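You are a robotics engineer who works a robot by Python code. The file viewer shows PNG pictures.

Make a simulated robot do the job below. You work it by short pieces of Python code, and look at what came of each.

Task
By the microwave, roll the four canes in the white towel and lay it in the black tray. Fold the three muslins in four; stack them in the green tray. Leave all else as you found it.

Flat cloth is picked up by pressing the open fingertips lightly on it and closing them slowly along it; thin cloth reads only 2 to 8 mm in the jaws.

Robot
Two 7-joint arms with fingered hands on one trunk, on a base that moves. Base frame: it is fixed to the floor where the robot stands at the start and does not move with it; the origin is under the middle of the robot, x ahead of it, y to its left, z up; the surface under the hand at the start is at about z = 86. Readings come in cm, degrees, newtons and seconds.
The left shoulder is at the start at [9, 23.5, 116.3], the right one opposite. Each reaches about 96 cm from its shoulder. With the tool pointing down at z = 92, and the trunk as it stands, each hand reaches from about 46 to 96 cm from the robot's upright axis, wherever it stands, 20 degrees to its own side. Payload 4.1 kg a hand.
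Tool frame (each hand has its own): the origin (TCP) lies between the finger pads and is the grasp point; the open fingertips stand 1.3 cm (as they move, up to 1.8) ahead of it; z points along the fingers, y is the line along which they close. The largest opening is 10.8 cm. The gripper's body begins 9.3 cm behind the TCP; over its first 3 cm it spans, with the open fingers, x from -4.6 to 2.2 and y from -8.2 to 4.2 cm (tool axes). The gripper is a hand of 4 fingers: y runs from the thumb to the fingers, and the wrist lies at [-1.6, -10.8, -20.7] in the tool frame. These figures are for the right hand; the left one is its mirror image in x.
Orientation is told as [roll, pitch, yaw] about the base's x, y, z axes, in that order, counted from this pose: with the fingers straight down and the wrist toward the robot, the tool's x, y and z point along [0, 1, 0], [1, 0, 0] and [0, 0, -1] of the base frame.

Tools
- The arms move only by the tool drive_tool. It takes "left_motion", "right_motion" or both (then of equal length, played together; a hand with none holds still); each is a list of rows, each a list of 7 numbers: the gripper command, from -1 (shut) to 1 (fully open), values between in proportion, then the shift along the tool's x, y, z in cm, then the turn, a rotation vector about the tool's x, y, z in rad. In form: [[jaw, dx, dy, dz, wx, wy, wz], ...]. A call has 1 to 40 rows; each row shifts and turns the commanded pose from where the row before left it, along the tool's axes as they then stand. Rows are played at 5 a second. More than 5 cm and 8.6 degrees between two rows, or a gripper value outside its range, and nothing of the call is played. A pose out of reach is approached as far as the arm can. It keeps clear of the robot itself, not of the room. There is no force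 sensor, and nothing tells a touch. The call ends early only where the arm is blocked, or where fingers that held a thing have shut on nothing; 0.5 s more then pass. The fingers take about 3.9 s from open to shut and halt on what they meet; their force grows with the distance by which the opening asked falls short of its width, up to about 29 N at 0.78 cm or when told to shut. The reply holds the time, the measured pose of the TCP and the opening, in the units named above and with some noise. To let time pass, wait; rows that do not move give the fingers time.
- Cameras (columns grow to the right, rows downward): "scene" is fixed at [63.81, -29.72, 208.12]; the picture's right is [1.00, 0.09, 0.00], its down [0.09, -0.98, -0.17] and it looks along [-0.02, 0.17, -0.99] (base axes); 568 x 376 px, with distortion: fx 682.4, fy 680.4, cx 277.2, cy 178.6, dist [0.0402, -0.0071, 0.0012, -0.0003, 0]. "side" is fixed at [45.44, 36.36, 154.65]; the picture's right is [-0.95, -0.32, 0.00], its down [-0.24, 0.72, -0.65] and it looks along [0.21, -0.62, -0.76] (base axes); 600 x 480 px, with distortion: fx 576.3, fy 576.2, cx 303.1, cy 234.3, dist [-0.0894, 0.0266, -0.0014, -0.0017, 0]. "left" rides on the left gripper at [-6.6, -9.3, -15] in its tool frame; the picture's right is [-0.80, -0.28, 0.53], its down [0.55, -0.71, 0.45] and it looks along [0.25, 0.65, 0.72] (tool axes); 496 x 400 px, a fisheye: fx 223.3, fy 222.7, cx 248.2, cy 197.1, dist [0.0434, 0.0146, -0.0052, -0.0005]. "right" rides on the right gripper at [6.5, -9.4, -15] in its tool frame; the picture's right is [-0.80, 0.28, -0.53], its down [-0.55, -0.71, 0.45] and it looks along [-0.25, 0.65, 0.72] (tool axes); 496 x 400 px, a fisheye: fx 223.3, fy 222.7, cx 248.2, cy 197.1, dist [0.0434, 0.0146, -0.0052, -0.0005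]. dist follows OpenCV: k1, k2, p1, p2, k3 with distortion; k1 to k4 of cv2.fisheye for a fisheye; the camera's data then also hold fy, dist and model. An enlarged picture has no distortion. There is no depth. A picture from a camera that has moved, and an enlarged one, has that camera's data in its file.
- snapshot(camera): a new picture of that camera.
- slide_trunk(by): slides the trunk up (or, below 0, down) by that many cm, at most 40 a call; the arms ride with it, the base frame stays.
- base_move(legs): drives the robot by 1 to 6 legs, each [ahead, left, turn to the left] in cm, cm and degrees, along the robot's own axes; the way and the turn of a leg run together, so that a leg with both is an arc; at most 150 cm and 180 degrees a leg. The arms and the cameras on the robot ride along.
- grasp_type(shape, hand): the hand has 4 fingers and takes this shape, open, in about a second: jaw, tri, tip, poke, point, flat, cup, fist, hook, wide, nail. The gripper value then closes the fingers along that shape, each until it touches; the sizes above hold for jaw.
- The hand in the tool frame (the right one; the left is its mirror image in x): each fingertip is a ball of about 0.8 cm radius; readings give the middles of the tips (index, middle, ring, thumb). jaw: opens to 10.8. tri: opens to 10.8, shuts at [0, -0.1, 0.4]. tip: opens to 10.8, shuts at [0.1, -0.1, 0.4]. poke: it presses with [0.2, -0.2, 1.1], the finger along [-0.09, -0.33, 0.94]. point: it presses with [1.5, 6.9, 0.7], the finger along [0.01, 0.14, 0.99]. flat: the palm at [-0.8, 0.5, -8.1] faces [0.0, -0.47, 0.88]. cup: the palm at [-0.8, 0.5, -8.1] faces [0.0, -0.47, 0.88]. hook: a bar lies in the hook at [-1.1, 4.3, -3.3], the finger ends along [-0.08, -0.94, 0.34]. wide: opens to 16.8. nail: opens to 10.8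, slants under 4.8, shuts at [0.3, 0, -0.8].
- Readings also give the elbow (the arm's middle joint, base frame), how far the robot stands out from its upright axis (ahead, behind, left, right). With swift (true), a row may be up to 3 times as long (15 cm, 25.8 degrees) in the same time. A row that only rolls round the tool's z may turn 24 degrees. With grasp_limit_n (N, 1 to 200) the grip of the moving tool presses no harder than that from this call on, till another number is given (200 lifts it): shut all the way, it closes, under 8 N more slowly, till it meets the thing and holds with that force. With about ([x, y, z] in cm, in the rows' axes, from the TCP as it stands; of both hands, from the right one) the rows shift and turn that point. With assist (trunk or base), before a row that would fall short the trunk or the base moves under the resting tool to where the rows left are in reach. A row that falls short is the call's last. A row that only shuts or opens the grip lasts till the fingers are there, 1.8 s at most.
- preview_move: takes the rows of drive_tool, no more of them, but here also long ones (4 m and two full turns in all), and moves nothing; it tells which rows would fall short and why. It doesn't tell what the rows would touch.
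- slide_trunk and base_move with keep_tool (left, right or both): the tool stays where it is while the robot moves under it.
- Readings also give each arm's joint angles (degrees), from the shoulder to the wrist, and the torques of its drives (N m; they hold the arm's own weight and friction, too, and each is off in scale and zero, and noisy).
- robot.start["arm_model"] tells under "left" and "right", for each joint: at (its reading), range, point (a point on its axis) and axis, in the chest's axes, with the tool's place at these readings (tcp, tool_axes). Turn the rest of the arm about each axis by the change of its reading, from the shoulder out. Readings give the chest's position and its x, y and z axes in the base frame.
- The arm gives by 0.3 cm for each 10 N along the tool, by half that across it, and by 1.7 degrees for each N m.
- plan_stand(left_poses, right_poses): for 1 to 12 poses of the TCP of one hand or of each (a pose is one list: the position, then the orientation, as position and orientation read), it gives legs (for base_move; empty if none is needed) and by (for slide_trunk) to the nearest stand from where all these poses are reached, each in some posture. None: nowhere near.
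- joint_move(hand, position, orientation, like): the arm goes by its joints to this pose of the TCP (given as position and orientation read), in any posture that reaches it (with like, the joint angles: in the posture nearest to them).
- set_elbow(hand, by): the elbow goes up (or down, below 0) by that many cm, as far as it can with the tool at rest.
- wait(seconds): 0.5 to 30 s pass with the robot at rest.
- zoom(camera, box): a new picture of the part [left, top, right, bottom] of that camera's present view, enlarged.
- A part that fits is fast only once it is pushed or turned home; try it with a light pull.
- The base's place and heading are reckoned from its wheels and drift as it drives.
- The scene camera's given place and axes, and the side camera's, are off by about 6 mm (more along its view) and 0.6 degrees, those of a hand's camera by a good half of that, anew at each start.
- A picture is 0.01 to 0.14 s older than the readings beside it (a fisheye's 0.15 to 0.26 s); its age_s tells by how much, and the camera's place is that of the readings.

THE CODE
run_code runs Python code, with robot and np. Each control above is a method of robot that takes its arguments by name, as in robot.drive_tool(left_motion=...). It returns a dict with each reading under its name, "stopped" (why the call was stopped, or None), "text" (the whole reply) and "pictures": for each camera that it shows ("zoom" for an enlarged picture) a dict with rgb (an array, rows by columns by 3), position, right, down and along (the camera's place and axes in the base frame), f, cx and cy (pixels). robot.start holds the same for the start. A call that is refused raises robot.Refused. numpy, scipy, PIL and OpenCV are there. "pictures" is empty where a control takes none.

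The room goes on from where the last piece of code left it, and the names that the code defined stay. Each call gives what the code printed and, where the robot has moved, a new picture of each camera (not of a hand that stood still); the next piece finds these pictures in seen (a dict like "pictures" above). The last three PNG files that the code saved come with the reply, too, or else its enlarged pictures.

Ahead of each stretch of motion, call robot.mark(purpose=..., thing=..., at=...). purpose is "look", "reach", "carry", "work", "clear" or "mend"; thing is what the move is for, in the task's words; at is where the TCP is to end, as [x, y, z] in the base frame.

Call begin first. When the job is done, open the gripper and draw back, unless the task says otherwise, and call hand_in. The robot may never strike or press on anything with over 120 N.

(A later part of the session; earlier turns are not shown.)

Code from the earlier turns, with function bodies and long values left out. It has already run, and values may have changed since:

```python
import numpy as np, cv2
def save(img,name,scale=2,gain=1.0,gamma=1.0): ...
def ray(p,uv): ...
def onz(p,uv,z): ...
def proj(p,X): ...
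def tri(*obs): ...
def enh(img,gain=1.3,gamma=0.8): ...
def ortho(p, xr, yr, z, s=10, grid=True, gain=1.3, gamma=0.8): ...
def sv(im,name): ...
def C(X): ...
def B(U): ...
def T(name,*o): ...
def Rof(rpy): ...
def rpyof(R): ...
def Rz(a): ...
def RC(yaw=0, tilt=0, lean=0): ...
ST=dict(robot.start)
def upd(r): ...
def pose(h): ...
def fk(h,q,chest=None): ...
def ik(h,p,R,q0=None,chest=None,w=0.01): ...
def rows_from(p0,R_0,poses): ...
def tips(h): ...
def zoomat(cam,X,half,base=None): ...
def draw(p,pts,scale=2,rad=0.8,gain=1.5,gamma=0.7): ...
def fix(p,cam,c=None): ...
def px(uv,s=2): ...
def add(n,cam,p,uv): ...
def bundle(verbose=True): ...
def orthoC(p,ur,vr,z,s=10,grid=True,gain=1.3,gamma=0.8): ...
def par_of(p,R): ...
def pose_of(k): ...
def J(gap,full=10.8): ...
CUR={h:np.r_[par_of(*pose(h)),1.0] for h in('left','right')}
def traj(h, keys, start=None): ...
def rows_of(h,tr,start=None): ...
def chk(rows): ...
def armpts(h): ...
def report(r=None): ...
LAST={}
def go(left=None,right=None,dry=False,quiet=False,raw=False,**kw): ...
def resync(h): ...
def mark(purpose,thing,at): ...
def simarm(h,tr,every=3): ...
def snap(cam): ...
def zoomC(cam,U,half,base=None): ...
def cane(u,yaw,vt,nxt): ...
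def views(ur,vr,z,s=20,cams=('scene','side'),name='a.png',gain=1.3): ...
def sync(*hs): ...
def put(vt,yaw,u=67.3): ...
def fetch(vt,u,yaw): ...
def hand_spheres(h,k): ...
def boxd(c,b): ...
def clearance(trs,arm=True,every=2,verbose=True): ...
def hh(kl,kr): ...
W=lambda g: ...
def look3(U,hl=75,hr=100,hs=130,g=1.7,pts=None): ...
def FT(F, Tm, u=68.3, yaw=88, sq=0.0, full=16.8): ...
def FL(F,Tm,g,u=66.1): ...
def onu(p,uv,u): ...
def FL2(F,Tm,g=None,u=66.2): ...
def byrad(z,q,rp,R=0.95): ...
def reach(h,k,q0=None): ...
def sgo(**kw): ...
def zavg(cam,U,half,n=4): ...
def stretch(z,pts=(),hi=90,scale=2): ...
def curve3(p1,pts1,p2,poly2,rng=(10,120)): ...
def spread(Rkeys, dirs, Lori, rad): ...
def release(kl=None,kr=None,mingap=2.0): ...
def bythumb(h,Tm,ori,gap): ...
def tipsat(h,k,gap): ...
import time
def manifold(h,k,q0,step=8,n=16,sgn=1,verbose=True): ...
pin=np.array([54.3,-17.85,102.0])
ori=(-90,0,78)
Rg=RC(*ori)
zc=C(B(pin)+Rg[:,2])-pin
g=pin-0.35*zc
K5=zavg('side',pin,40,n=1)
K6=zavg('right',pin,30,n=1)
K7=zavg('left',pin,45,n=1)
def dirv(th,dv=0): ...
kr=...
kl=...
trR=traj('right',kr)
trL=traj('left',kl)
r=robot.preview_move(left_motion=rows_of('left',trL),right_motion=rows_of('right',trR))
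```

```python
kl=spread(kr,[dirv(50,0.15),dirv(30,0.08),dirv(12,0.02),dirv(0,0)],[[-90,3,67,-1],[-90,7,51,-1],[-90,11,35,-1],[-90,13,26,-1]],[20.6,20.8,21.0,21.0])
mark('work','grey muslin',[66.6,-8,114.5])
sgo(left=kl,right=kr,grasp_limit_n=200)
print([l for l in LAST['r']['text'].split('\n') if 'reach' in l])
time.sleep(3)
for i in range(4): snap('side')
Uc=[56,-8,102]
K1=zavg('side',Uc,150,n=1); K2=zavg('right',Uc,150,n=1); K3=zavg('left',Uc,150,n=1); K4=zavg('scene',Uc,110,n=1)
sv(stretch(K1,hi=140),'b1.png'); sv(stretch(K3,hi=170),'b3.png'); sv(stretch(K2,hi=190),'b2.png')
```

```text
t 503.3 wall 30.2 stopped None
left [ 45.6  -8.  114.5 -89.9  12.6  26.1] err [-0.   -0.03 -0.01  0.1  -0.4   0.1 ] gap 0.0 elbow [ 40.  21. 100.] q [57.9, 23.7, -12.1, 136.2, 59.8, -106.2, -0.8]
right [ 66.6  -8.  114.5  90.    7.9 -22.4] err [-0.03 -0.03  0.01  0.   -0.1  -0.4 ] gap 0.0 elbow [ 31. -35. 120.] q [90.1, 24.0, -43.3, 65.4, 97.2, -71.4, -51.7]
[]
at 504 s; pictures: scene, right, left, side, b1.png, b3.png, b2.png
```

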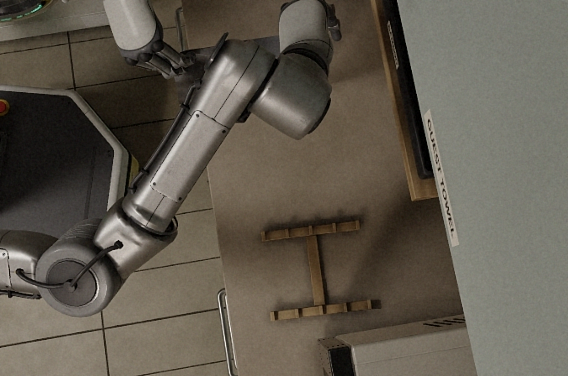

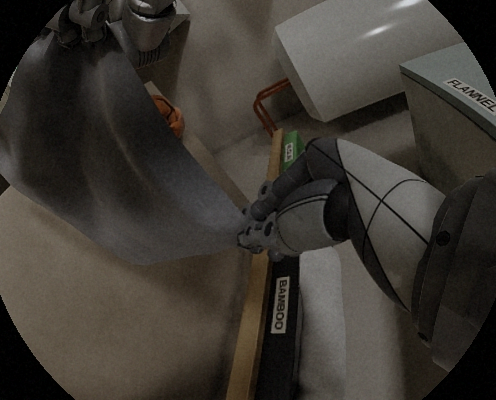

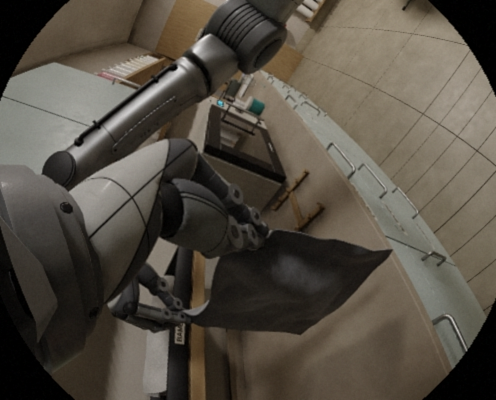

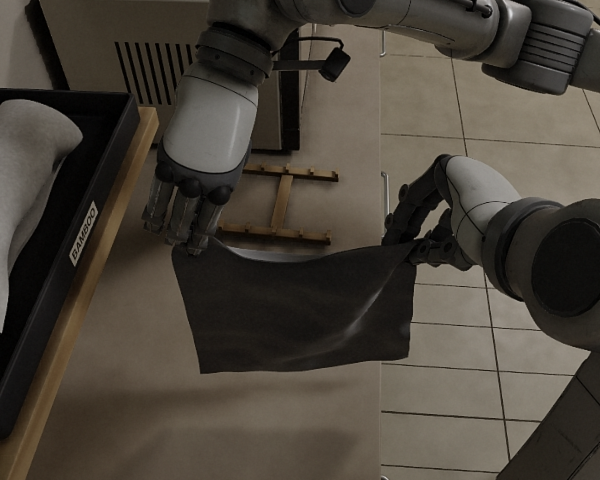

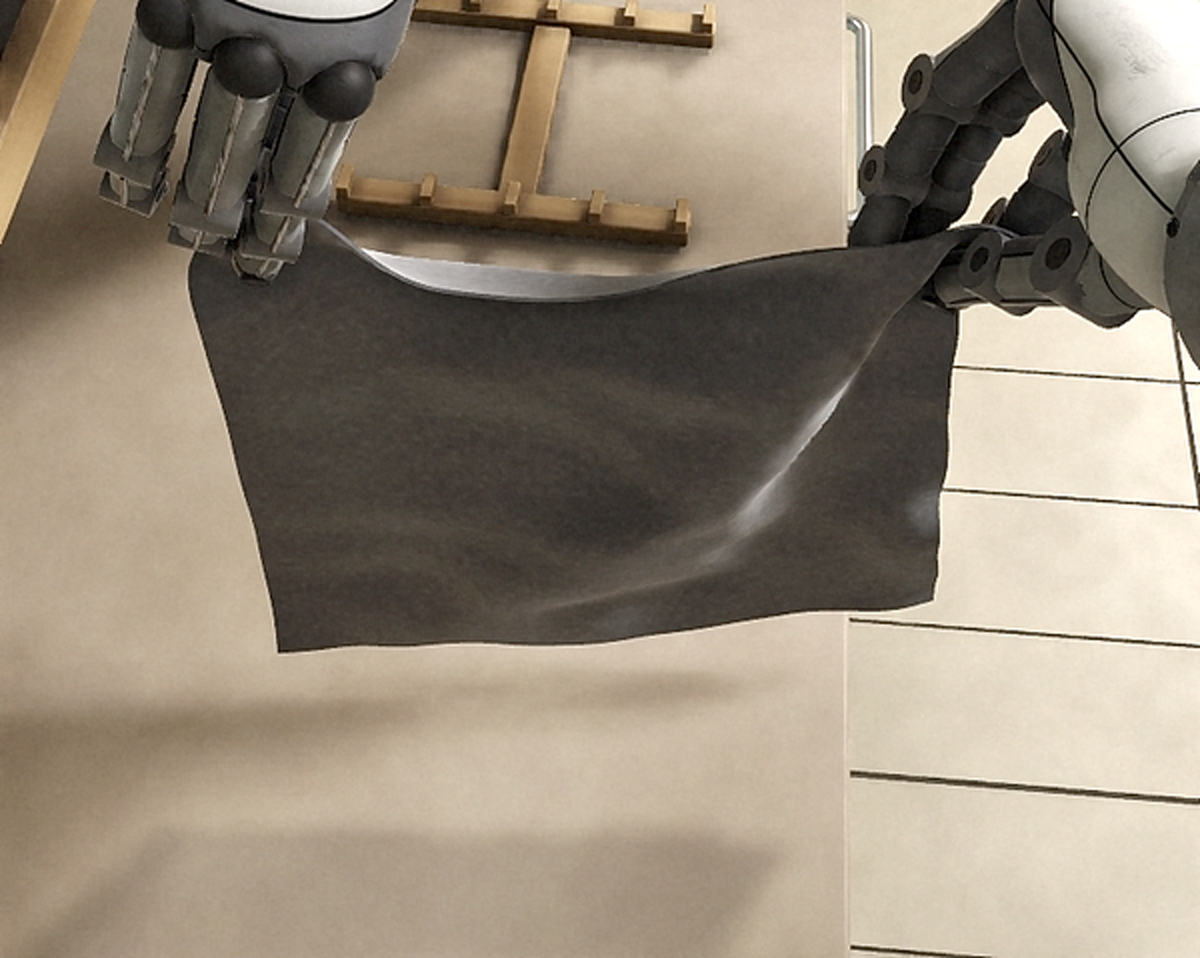

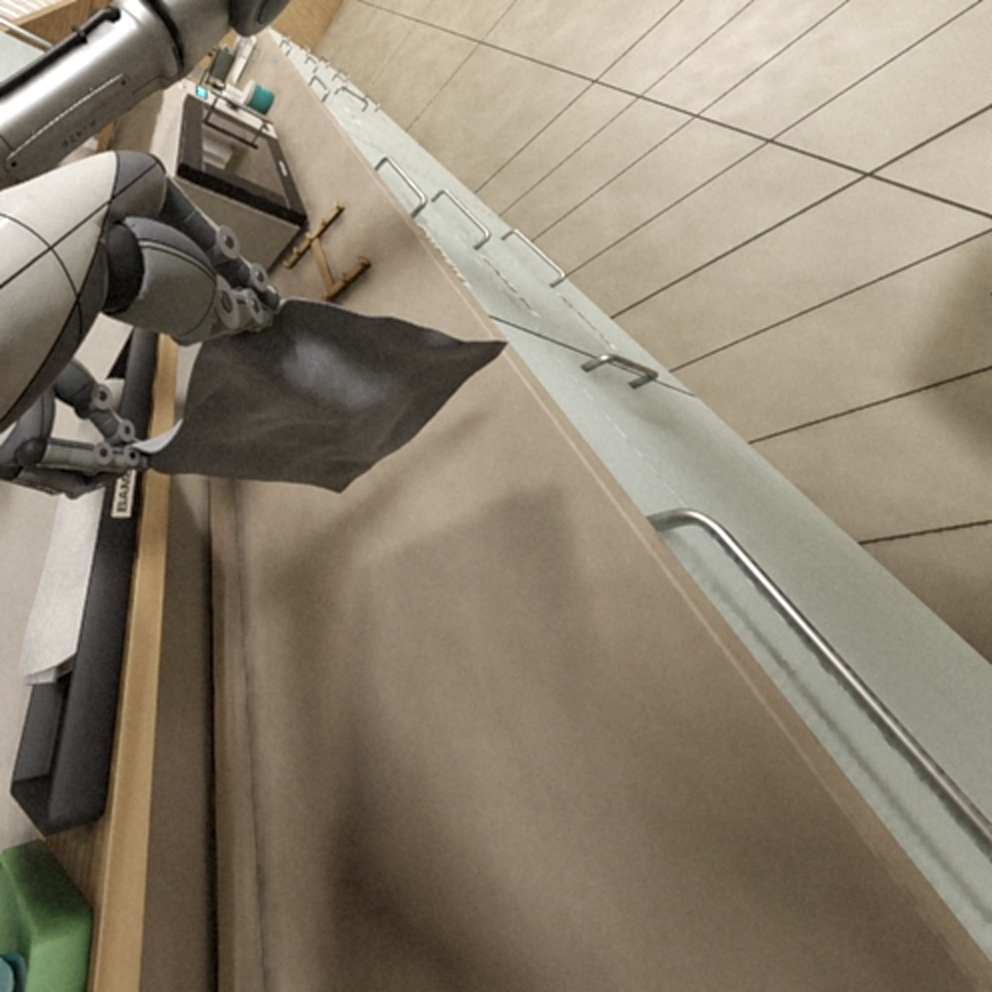

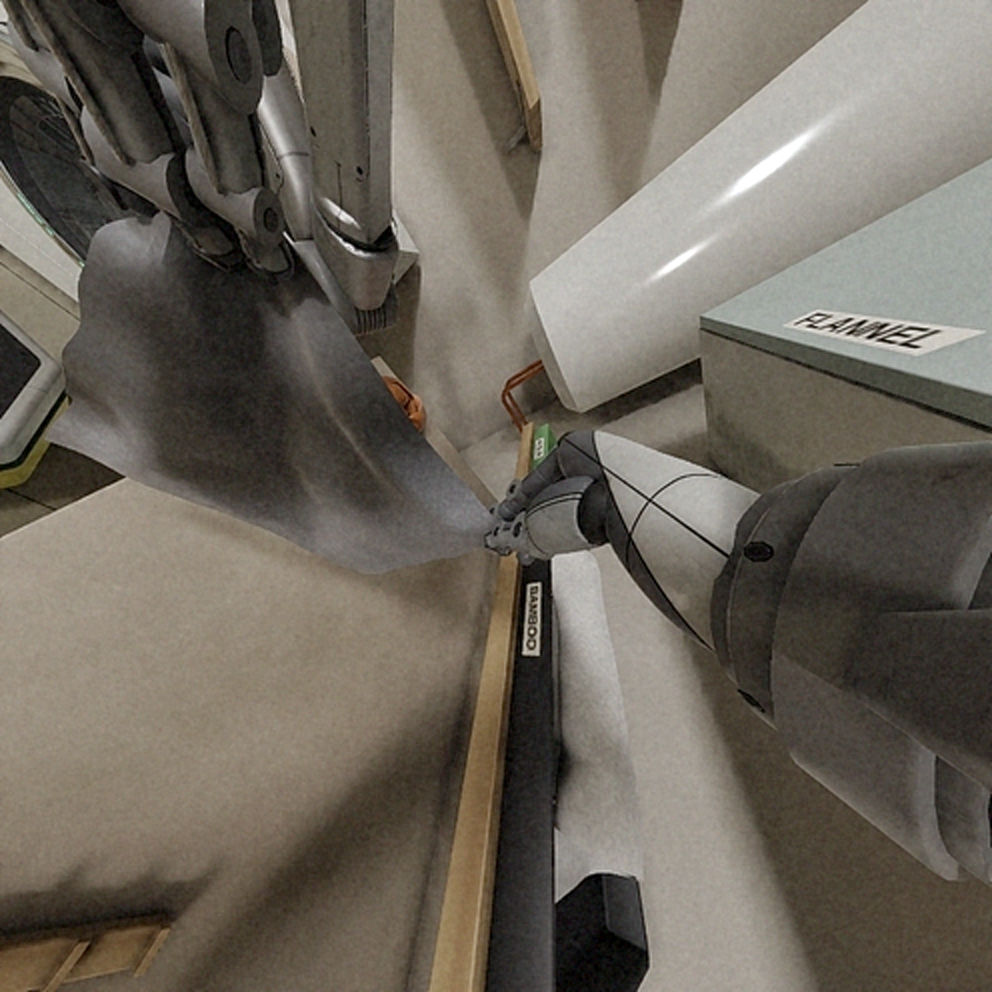

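```python
T('far bottom',(K1,px((278,652))),(K3,px((341,492))))
T('near bottom',(K1,px((933,600))),(K3,px((507,342))),(K2,px((47,442))))
print('bottom'); curve3(K1,[(380,645),(480,643),(580,643),(690,630),(800,612),(880,610)],K3,[(341,492),(375,462),(410,440),(450,400),(470,377),(507,342)],rng=(40,90))
K5=zavg('side',CUR['right'][:3],35,n=2);K6=zavg('side',CUR['left'][:3],35,n=2);K7=zavg('left',CUR['right'][:3],22,n=2)
sv(stretch(K5,[B(CUR['right'][:3])],hi=140),'b1.png'); sv(stretch(K6,[B(CUR['left'][:3])],hi=140),'b2.png'); sv(stretch(K7,[B(CUR['right'][:3])],hi=170),'b3.png')
```

```text
far bottom [68.33  9.93 89.24] ctr [68.74 -6.54 89.24] [0.01, 0.01]
near bottom [44.23  0.48 91.46] ctr [ 43.09 -10.01  91.46] [0.08, 0.08, 0.04]
bottom
(380, 645) [65.1 -8.2 87.2] px err 0.0
(480, 643) [60.9 -8.  88.4] px err 0.0
(580, 643) [57.  -9.3 86.7] px err 0.0
(690, 630) [52.5 -8.2 90.7] px err 0.0
(800, 612) [ 48.2 -10.1  89.4] px err 0.0
(880, 610) [ 46.7  -2.8 103.6] px err 0.5
at 504 s; pictures: b1.png, b2.png, b3.png
```

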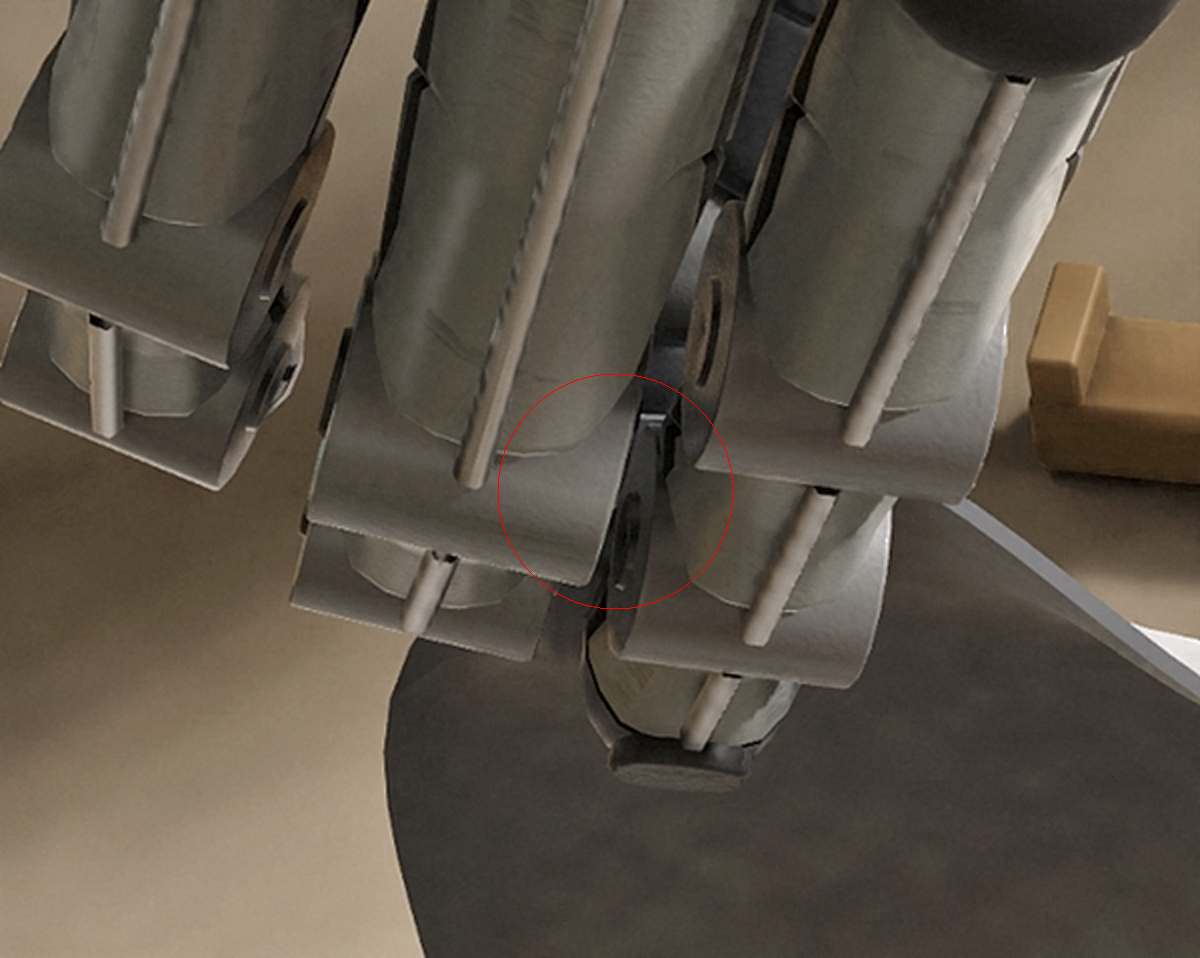

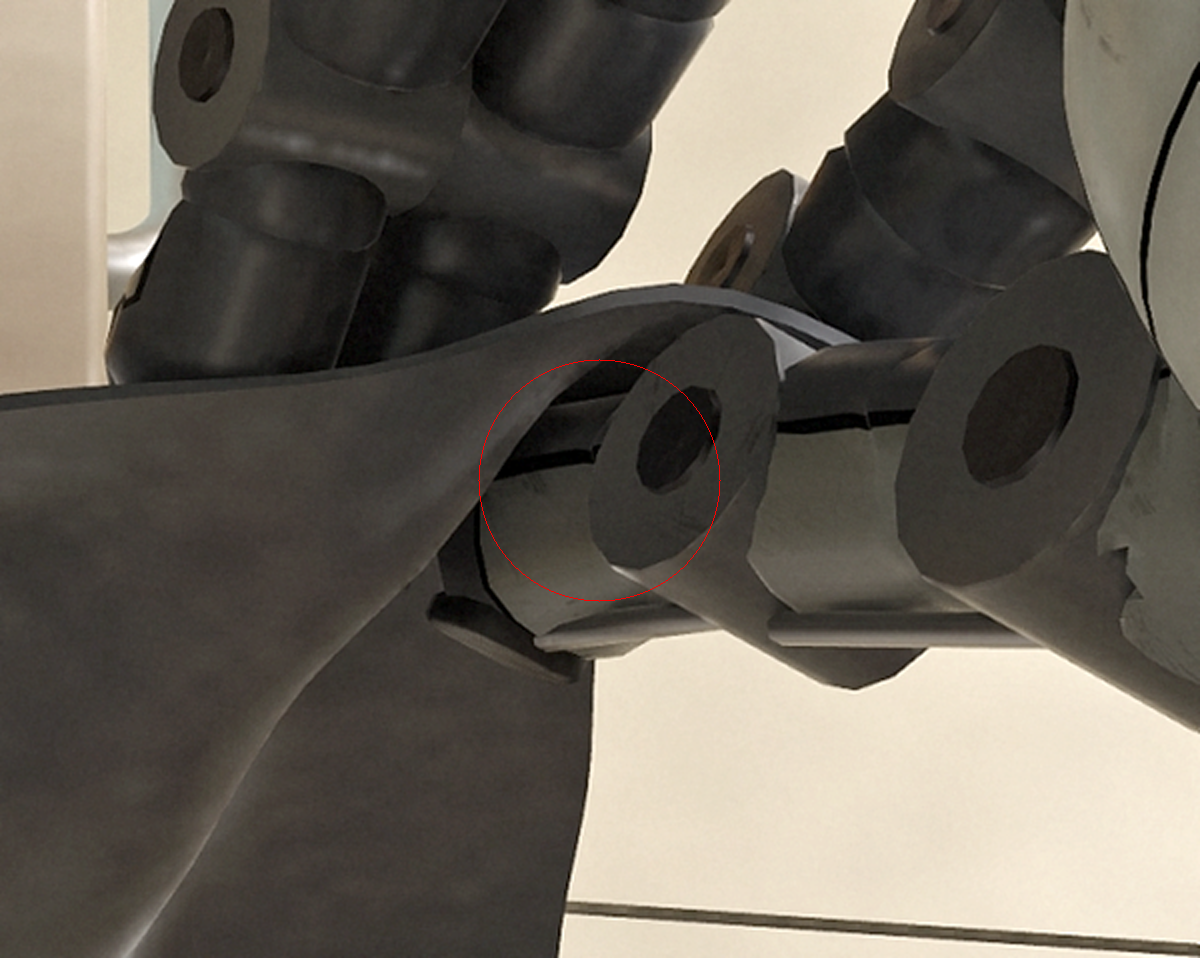

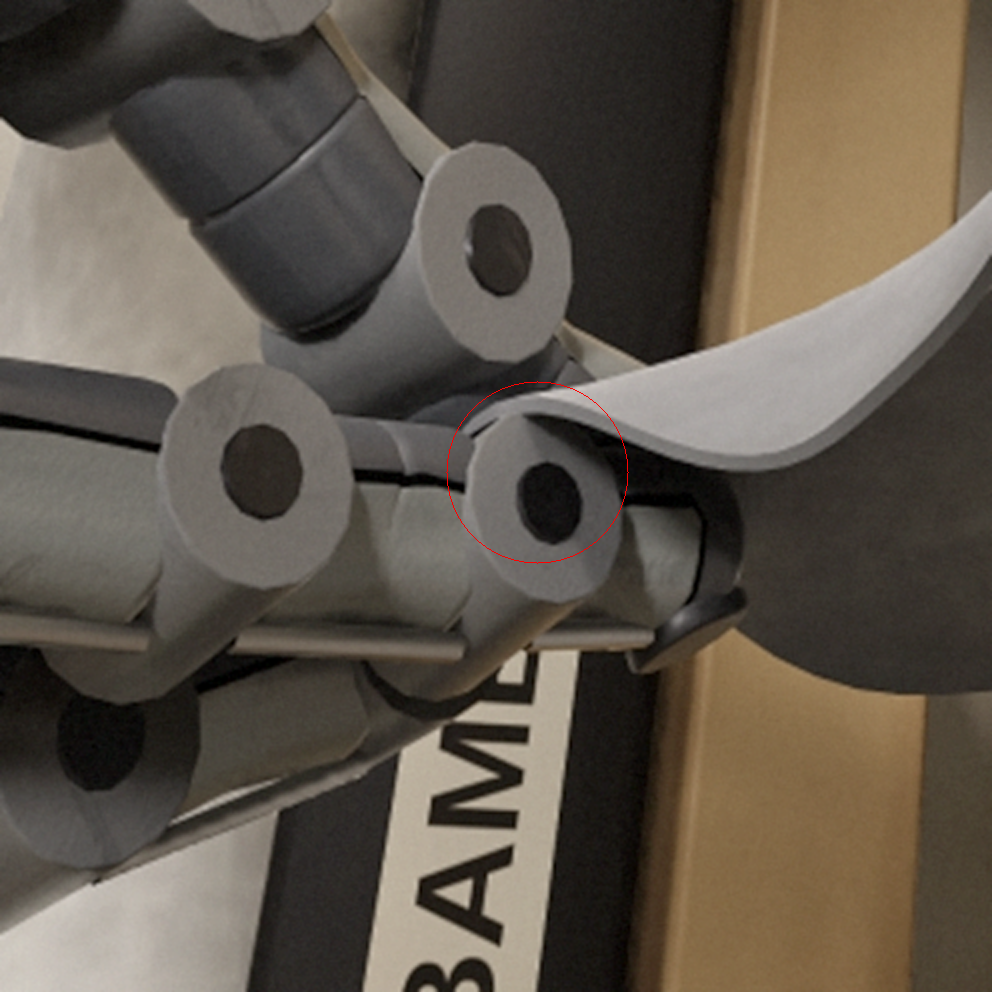

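```python
mark('work','grey muslin',[66.2,-9,112.6])
sgo(left=[(5,[44.5,-7.3,110.9,-90,13,22,-1])],right=[(5,[66.2,-8.8,112.6,90,4,-22,-1])],grasp_limit_n=200)
print([l for l in LAST['r']['text'].split('\n') if 'reach' in l])
time.sleep(3)
for i in range(4): snap('side')
Uc=[56,-8,100]
K1=zavg('side',Uc,150,n=1); K3=zavg('left',[56,-8,92],100,n=1); K2=zavg('right',[56,-8,92],110,n=1)
sv(stretch(K1,hi=140),'b1.png'); sv(stretch(K3,hi=170),'b3.png'); sv(stretch(K2,hi=190),'b2.png')
```

```text
t 505.4 wall 7.8 stopped None
left [ 44.5  -7.3 110.8 -89.8  12.9  21.9] err [ 0.01  0.   -0.07  0.2  -0.1  -0.1 ] gap 0.0 elbow [39. 26. 99.] q [53.4, 30.4, -15.9, 138.5, 63.4, -98.0, 2.8]
right [ 66.1  -8.9 112.6  90.    3.9 -21.8] err [-0.07 -0.06 -0.02  0.   -0.1   0.2 ] gap 0.0 elbow [ 31. -36. 120.] q [89.5, 24.6, -45.5, 67.3, 95.7, -72.5, -51.1]
[]
at 506 s; pictures: scene, right, left, side, b1.png, b3.png, b2.png
```

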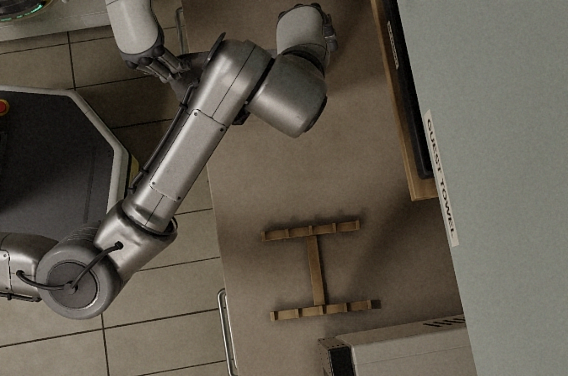

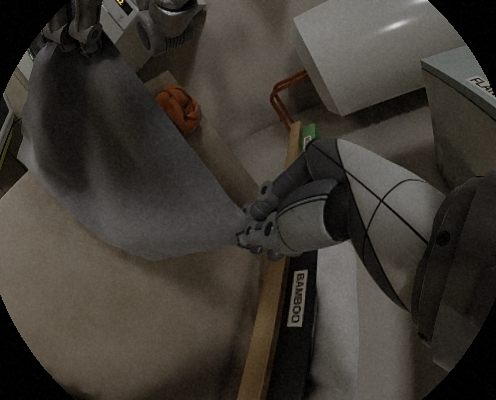

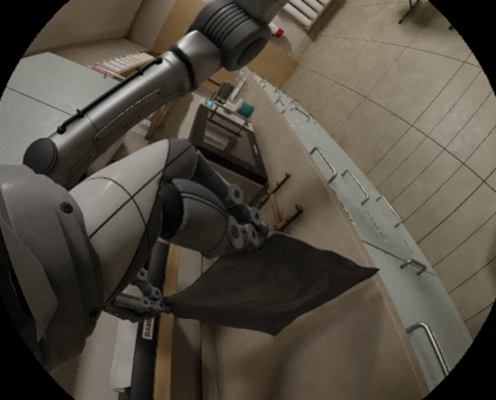

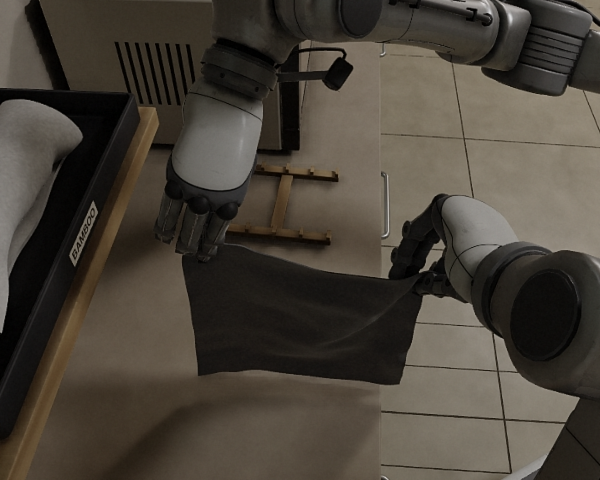

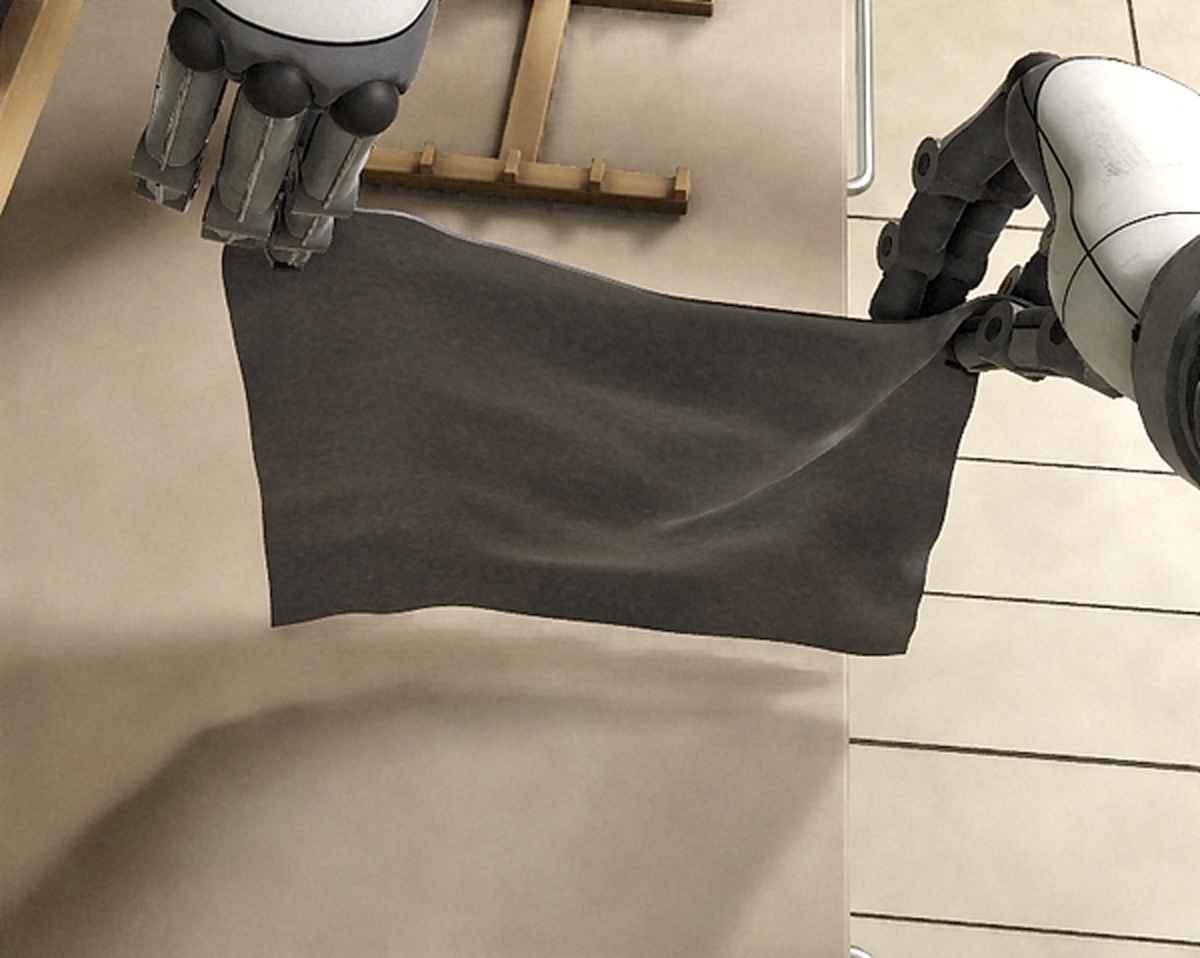

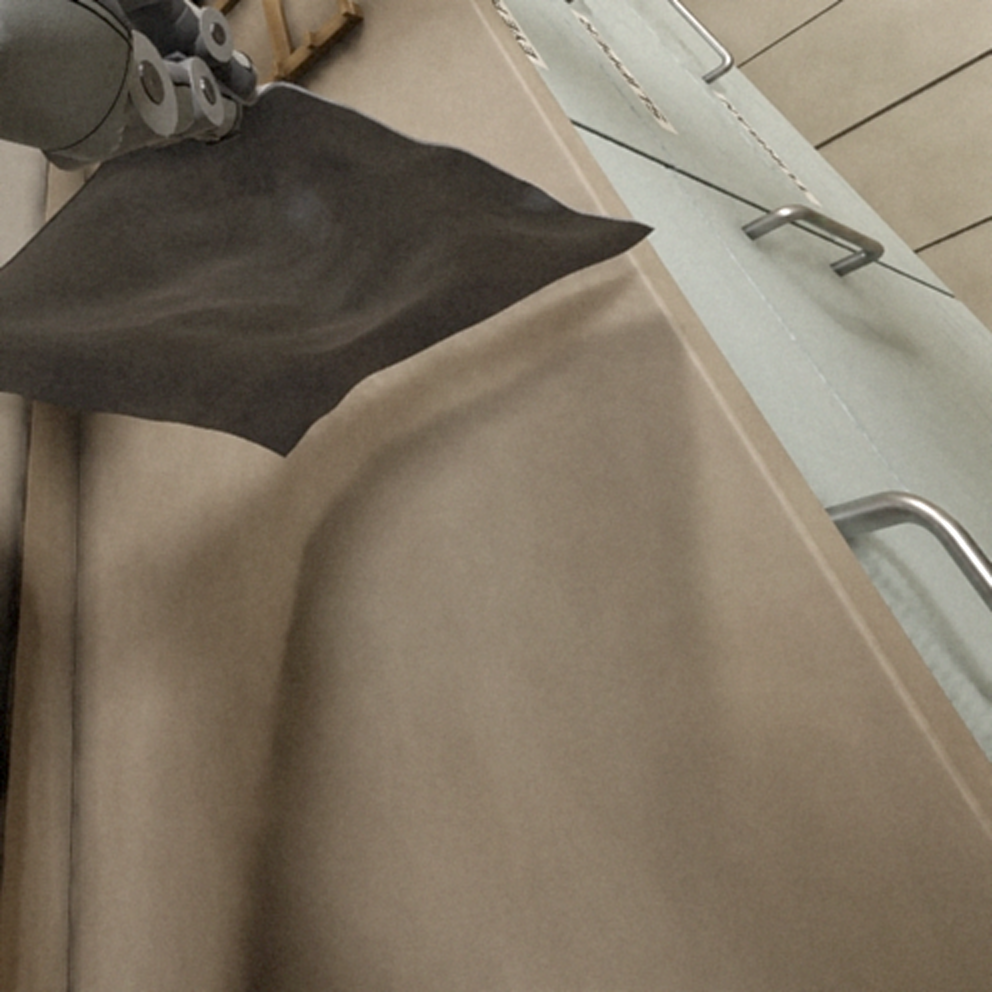

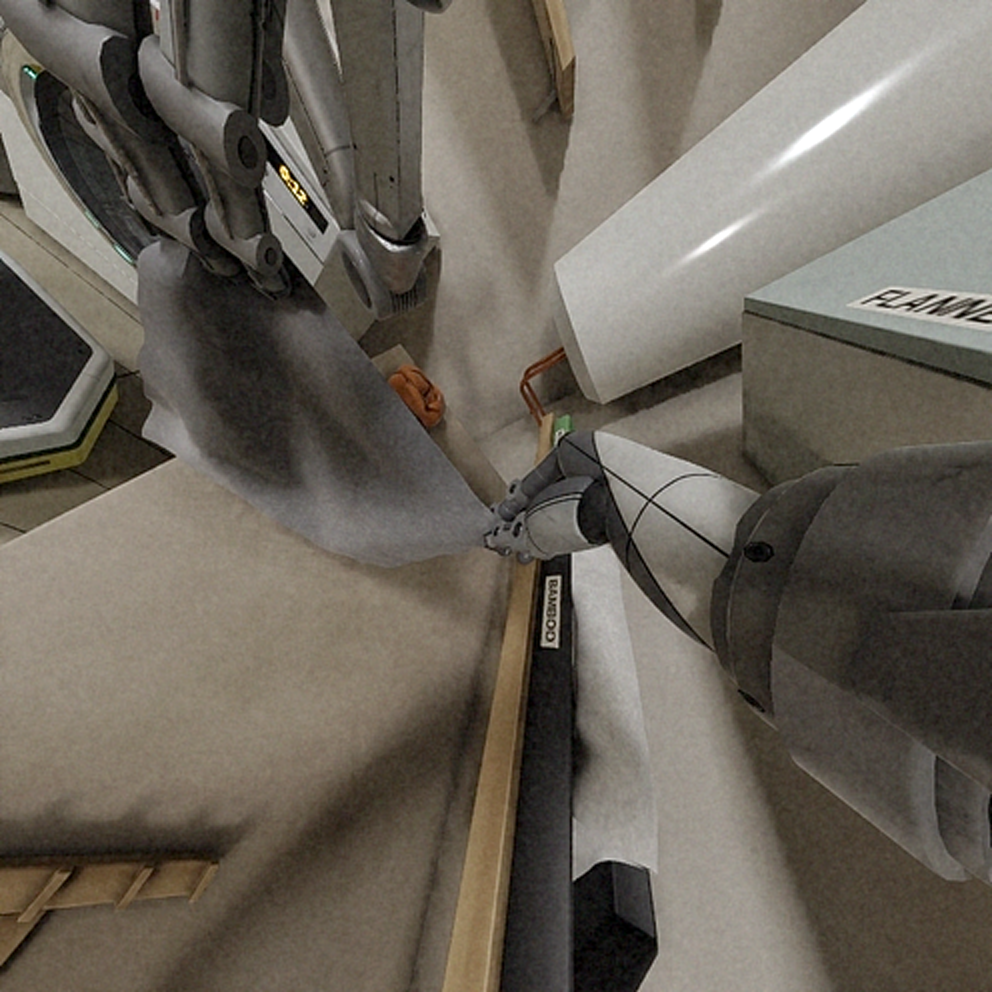

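```python
T('far bottom',(K1,px((272,626))),(K3,px((285,457))))
T('near bottom',(K1,px((905,653))),(K3,px((653,229))),(K2,px((142,437))))
print('bottom'); curve3(K1,[(340,613),(450,604),(580,618),(700,635),(820,647)],K3,[(285,457),(310,427),(335,408),(365,378),(450,335),(550,283),(620,254),(653,229)],rng=(60,90))
```

```text
far bottom [68.91  9.73 87.93] ctr [69.25 -6.87 87.93] [0.02, 0.02]
near bottom [44.31  2.33 87.57] ctr [43.6  -8.23 87.57] [0.16, 0.04, 0.12]
bottom
(340, 613) [66.6 -7.7 87.9] px err 0.0
(450, 604) [62.4 -9.  86.9] px err 0.3
(580, 618) [56.9 -8.6 87.5] px err 0.1
(700, 635) [52.  -9.2 85.5] px err 0.1
(820, 647) [47.1 -8.3 87.2] px err 0.2
at 506 s; pictures: none, as the robot has not moved
```

```python
kr=[(3,[65.3,-10.0,110.9,90,4,-22,-1]),(4,[65.4,-14.5,108,90,2,-22,-1]),(4,[65.6,-19.3,104.3,90,0,-22,-1]),(5,[65.8,-23.3,99.8,90,-2,-22,-1])]
kl=[(3,[43.6,-8.7,109.4,-90,12,20,-1]),(4,[43.7,-13.5,106.7,-90,10,18,-1]),(4,[43.9,-18.6,103.1,-90,9,16,-1]),(5,[44.1,-22.9,98.6,-90,9,15,-1])]
trR=traj('right',kr); trL=traj('left',kl); print(chk(rows_of('right',trR)),chk(rows_of('left',trL)))
print(np.linalg.norm(trR[:,:3]-trL[:,:3],axis=1).round(1))
clearance({'left':trL,'right':trR}); simarm('left',trL,5)
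r=robot.preview_move(left_motion=rows_of('left',trL),right_motion=rows_of('right',trR)); print(r['text'])
if 'every row is in reach' in r['text']:
    mark('work','grey muslin',kr[-1][1])
    sgo(left=kl,right=kr,grasp_limit_n=200)
    print([l for l in LAST['r']['text'].split('\n') if 'reach' in l])
    time.sleep(2)
    for i in range(3): snap('side')
    K1=zavg('side',[56,-15,90],130,n=2); K3=zavg('left',[54,-12,87],130,n=1); K2=zavg('scene',[56,-12,86],100,n=2)
    sv(stretch(K1,hi=140),'b1.png'); sv(stretch(K3,hi=170),'b3.png'); sv(stretch(K2,hi=150),'b2.png')
```

```text
(np.float64(1.6), np.float64(0.66)) (np.float64(1.65), np.float64(0.92))
[21.8 21.8 21.8 21.8 21.8 21.8 21.8 21.8 21.8 21.7 21.7 21.7 21.7 21.7
 21.7 21.7]
close: {} hands (9.3, 15, (np.int64(0), np.int64(10)))
0 [ 44.  -8. 111. -90.  13.  22.] e 0.0 wrist [ 38.   7. 128.] elbow [39. 26. 99.] [ 53.  30. -16. 138.  63. -98.   2.]
5 [ 44. -12. 107. -90.  10.  18.] e 0.0 wrist [ 39.   2. 125.] elbow [39. 23. 98.] [ 54.  25. -24. 134.  58. -97.   4.]
10 [ 44. -19. 103. -90.   9.  16.] e 0.0 wrist [ 40.  -5. 122.] elbow [38. 19. 97.] [ 55.  19. -33. 125.  51. -93.   3.]
15 [ 44. -23.  99. -90.   9.  15.] e 0.0 wrist [ 40.  -9. 117.] elbow [37. 17. 95.] [ 53.  15. -38. 119.  45. -87.   1.]
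every row is in reach
left fingertips at the last pose, as now bent (base frame): [[47.5, -12.4, 97.8], [49.6, -11.8, 98.3], [50.9, -11.2, 99.1], [48.2, -11.6, 98.0]]
right fingertips at the last pose, as now bent (base frame): [[68.6, -6.6, 98.9], [70.4, -6.9, 99.7], [72.0, -6.5, 100.8], [69.3, -7.1, 99.5]]
t 510.2 wall 22.8 stopped None
left [ 44.1 -22.9  98.5 -89.7   8.8  15.3] err [ 0.03  0.04 -0.09  0.3  -0.2   0.3 ] gap 0.0 elbow [36. 17. 95.] q [52.6, 15.4, -38.5, 119.9, 44.3, -87.5, 1.6]
right [ 65.8 -23.4  99.8  90.   -2.4 -22.1] err [-0.01 -0.11  0.03  0.   -0.4  -0.1 ] gap 0.0 elbow [ 27. -44. 113.] q [76.2, 34.4, -47.6, 72.8, 93.8, -72.1, -63.2]
[]
at 510 s; pictures: scene, right, left, side, b1.png, b3.png, b2.png
```

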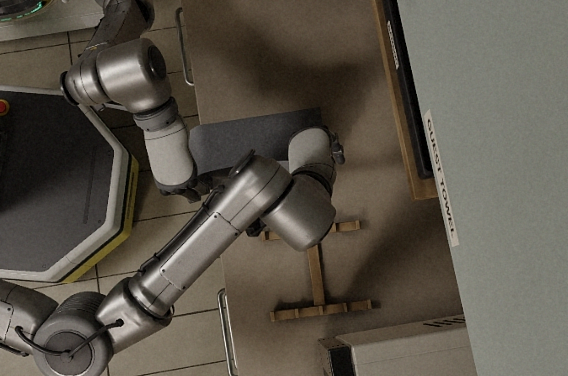

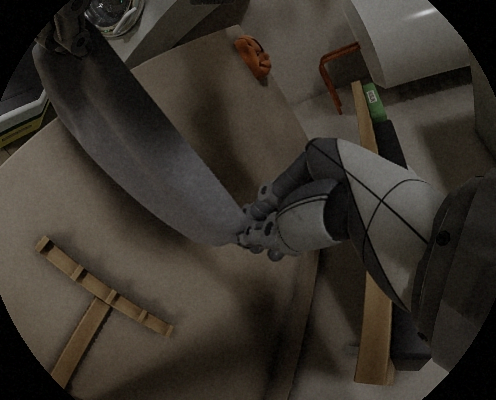

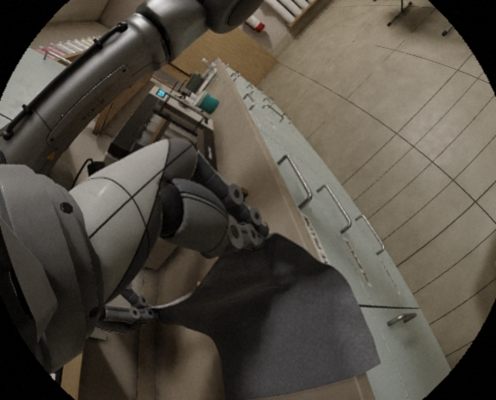

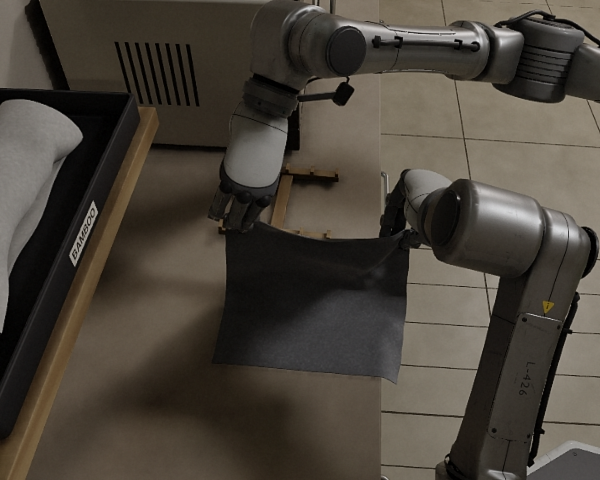

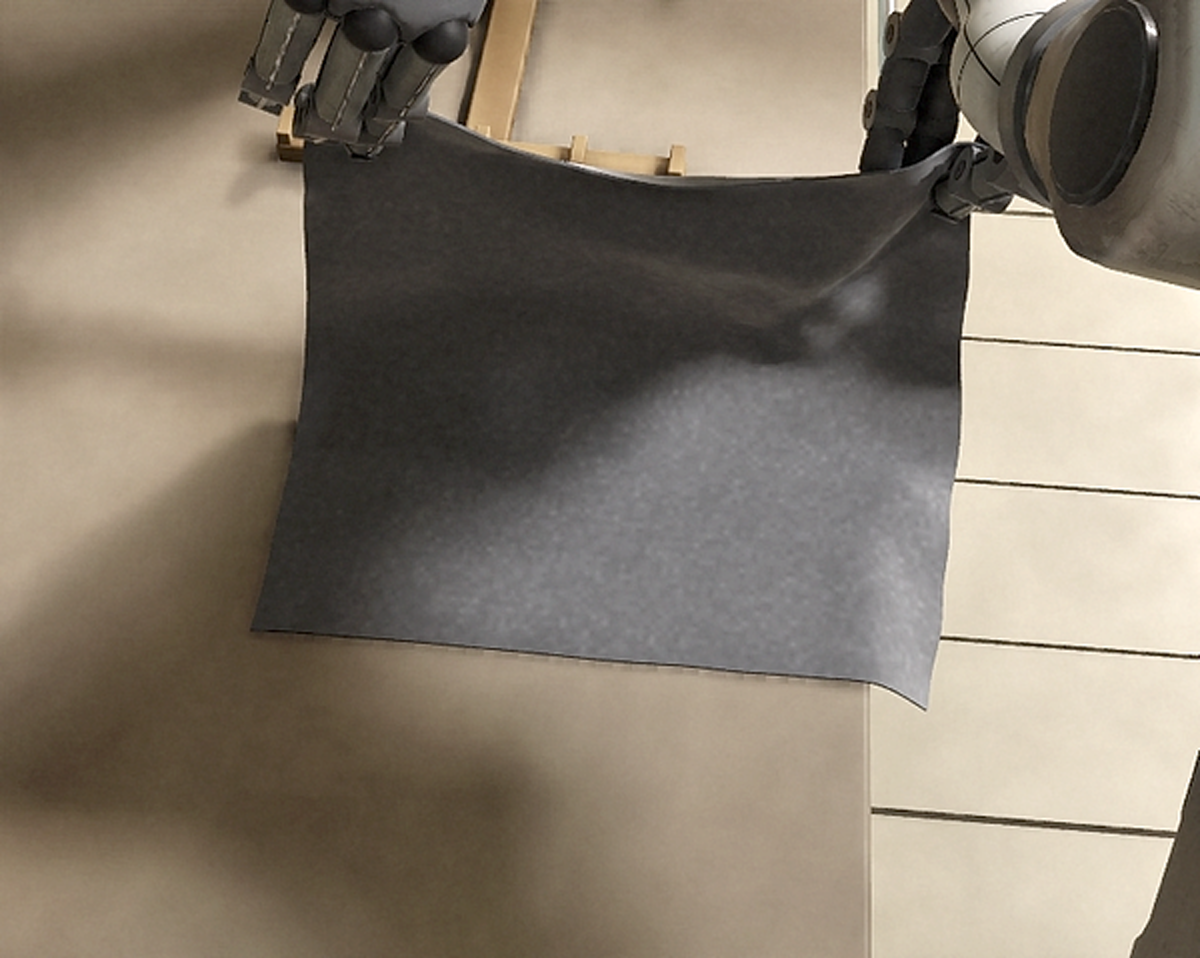

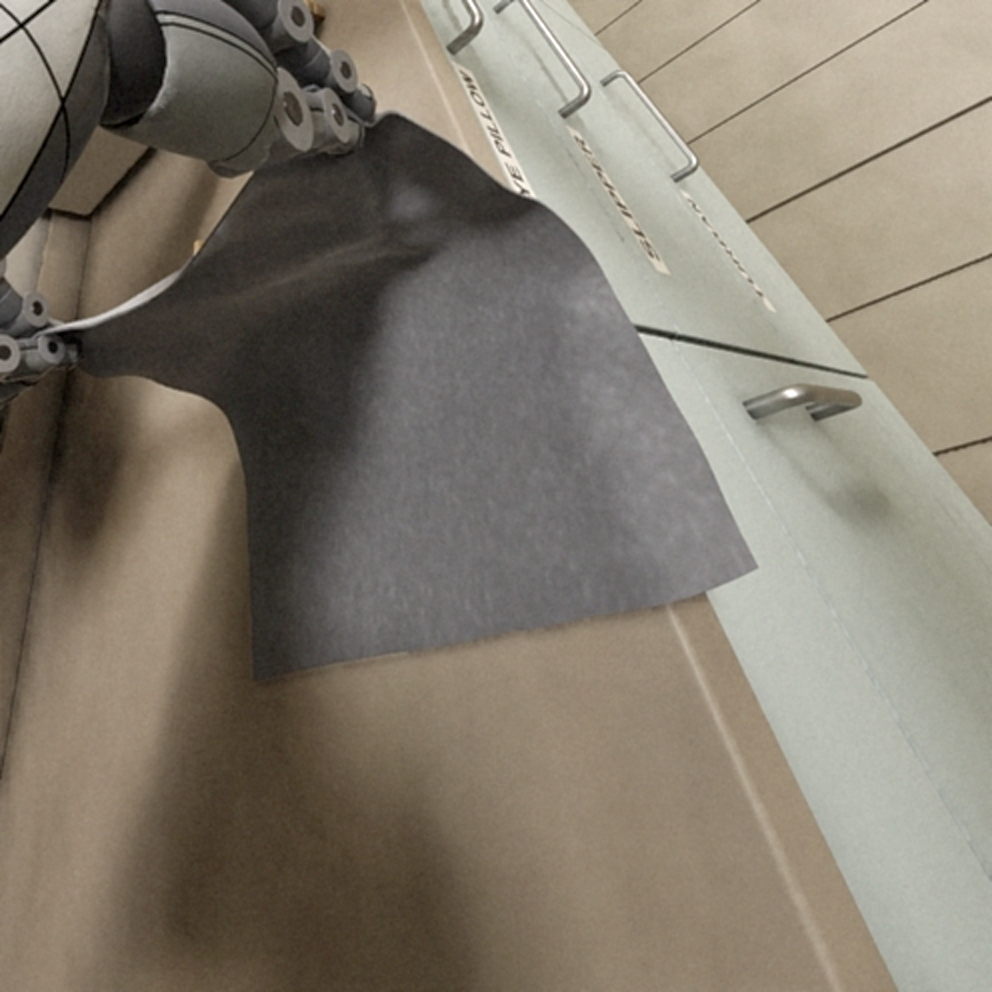

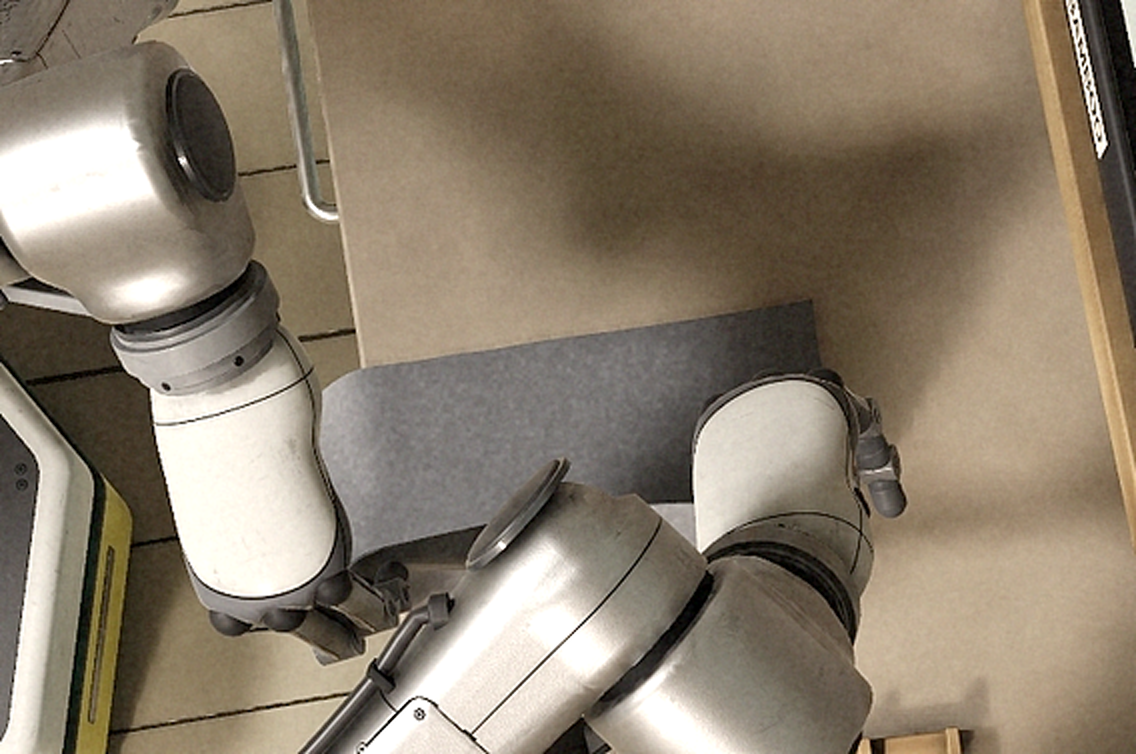

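```python
T('far corner',(K1,px((251,630))),(K3,px((255,680))),(K2,px((812,299))))
T('near corner',(K1,px((927,710))),(K3,px((759,568))))
for q in [(251,630),(560,655),(870,681),(270,545),(292,455)]: print(q,C(onz(K1,px(q),86.1)).round(2))
for q in [(812,299),(580,335),(360,369)]: print(q,C(onz(K2,px(q),86.1)).round(2))
print('near side'); curve3(K1,[(940,640),(950,520),(960,420),(962,340),(970,240)],K3,[(759,568),(720,490),(680,410),(636,328),(600,265),(560,215),(535,198),(510,190),(450,145),(395,112)],rng=(50,90))
print('far side'); curve3(K1,[(270,545),(292,455),(303,380),(308,280),(305,180)],K3,[(255,680),(250,580),(245,480),(232,425),(215,400),(170,385),(130,376),(90,375),(75,365)],rng=(50,90))
```

```text
far corner [68.74  6.64 85.79] ctr [68.36 -9.83 85.79] [0.05, 0.06, 0.07]
near corner [44.6   0.54 83.52] ctr [ 43.46 -10.04  83.52] [0.08, 0.08]
(251, 630) [[68.32 -9.71 86.1 ]]
(560, 655) [[57.01 -9.76 86.1 ]]
(870, 681) [[45.87 -9.76 86.1 ]]
(270, 545) [[ 68.29 -13.24  86.1 ]]
(292, 455) [[ 68.19 -17.21  86.1 ]]
(812, 299) [[68.32 -9.84 86.1 ]]
(580, 335) [[56.74 -9.84 86.1 ]]
(360, 369) [[45.81 -9.83 86.1 ]]
near side
(940, 640) [ 43.1 -12.7  84. ] px err 0.2
(950, 520) [ 42.7 -17.5  84.7] px err 0.3
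(960, 420) [ 42.5 -20.8  86.6] px err 0.2
(962, 340) [ 42.9 -22.1  90.2] px err 0.5
(970, 240) [ 43.1 -23.6  94.4] px err 0.1
far side
(270, 545) [ 68.4 -13.4  85.8] px err 0.3
(292, 455) [ 68.2 -17.4  85.8] px err 0.4
(303, 380) [ 68.3 -20.3  86.7] px err 0.1
(308, 280) [ 68.  -22.2  90.8] px err 0.3
(305, 180) [ 67.6 -22.5  96.5] px err 0.1
at 510 s; pictures: none, as the robot has not moved
```

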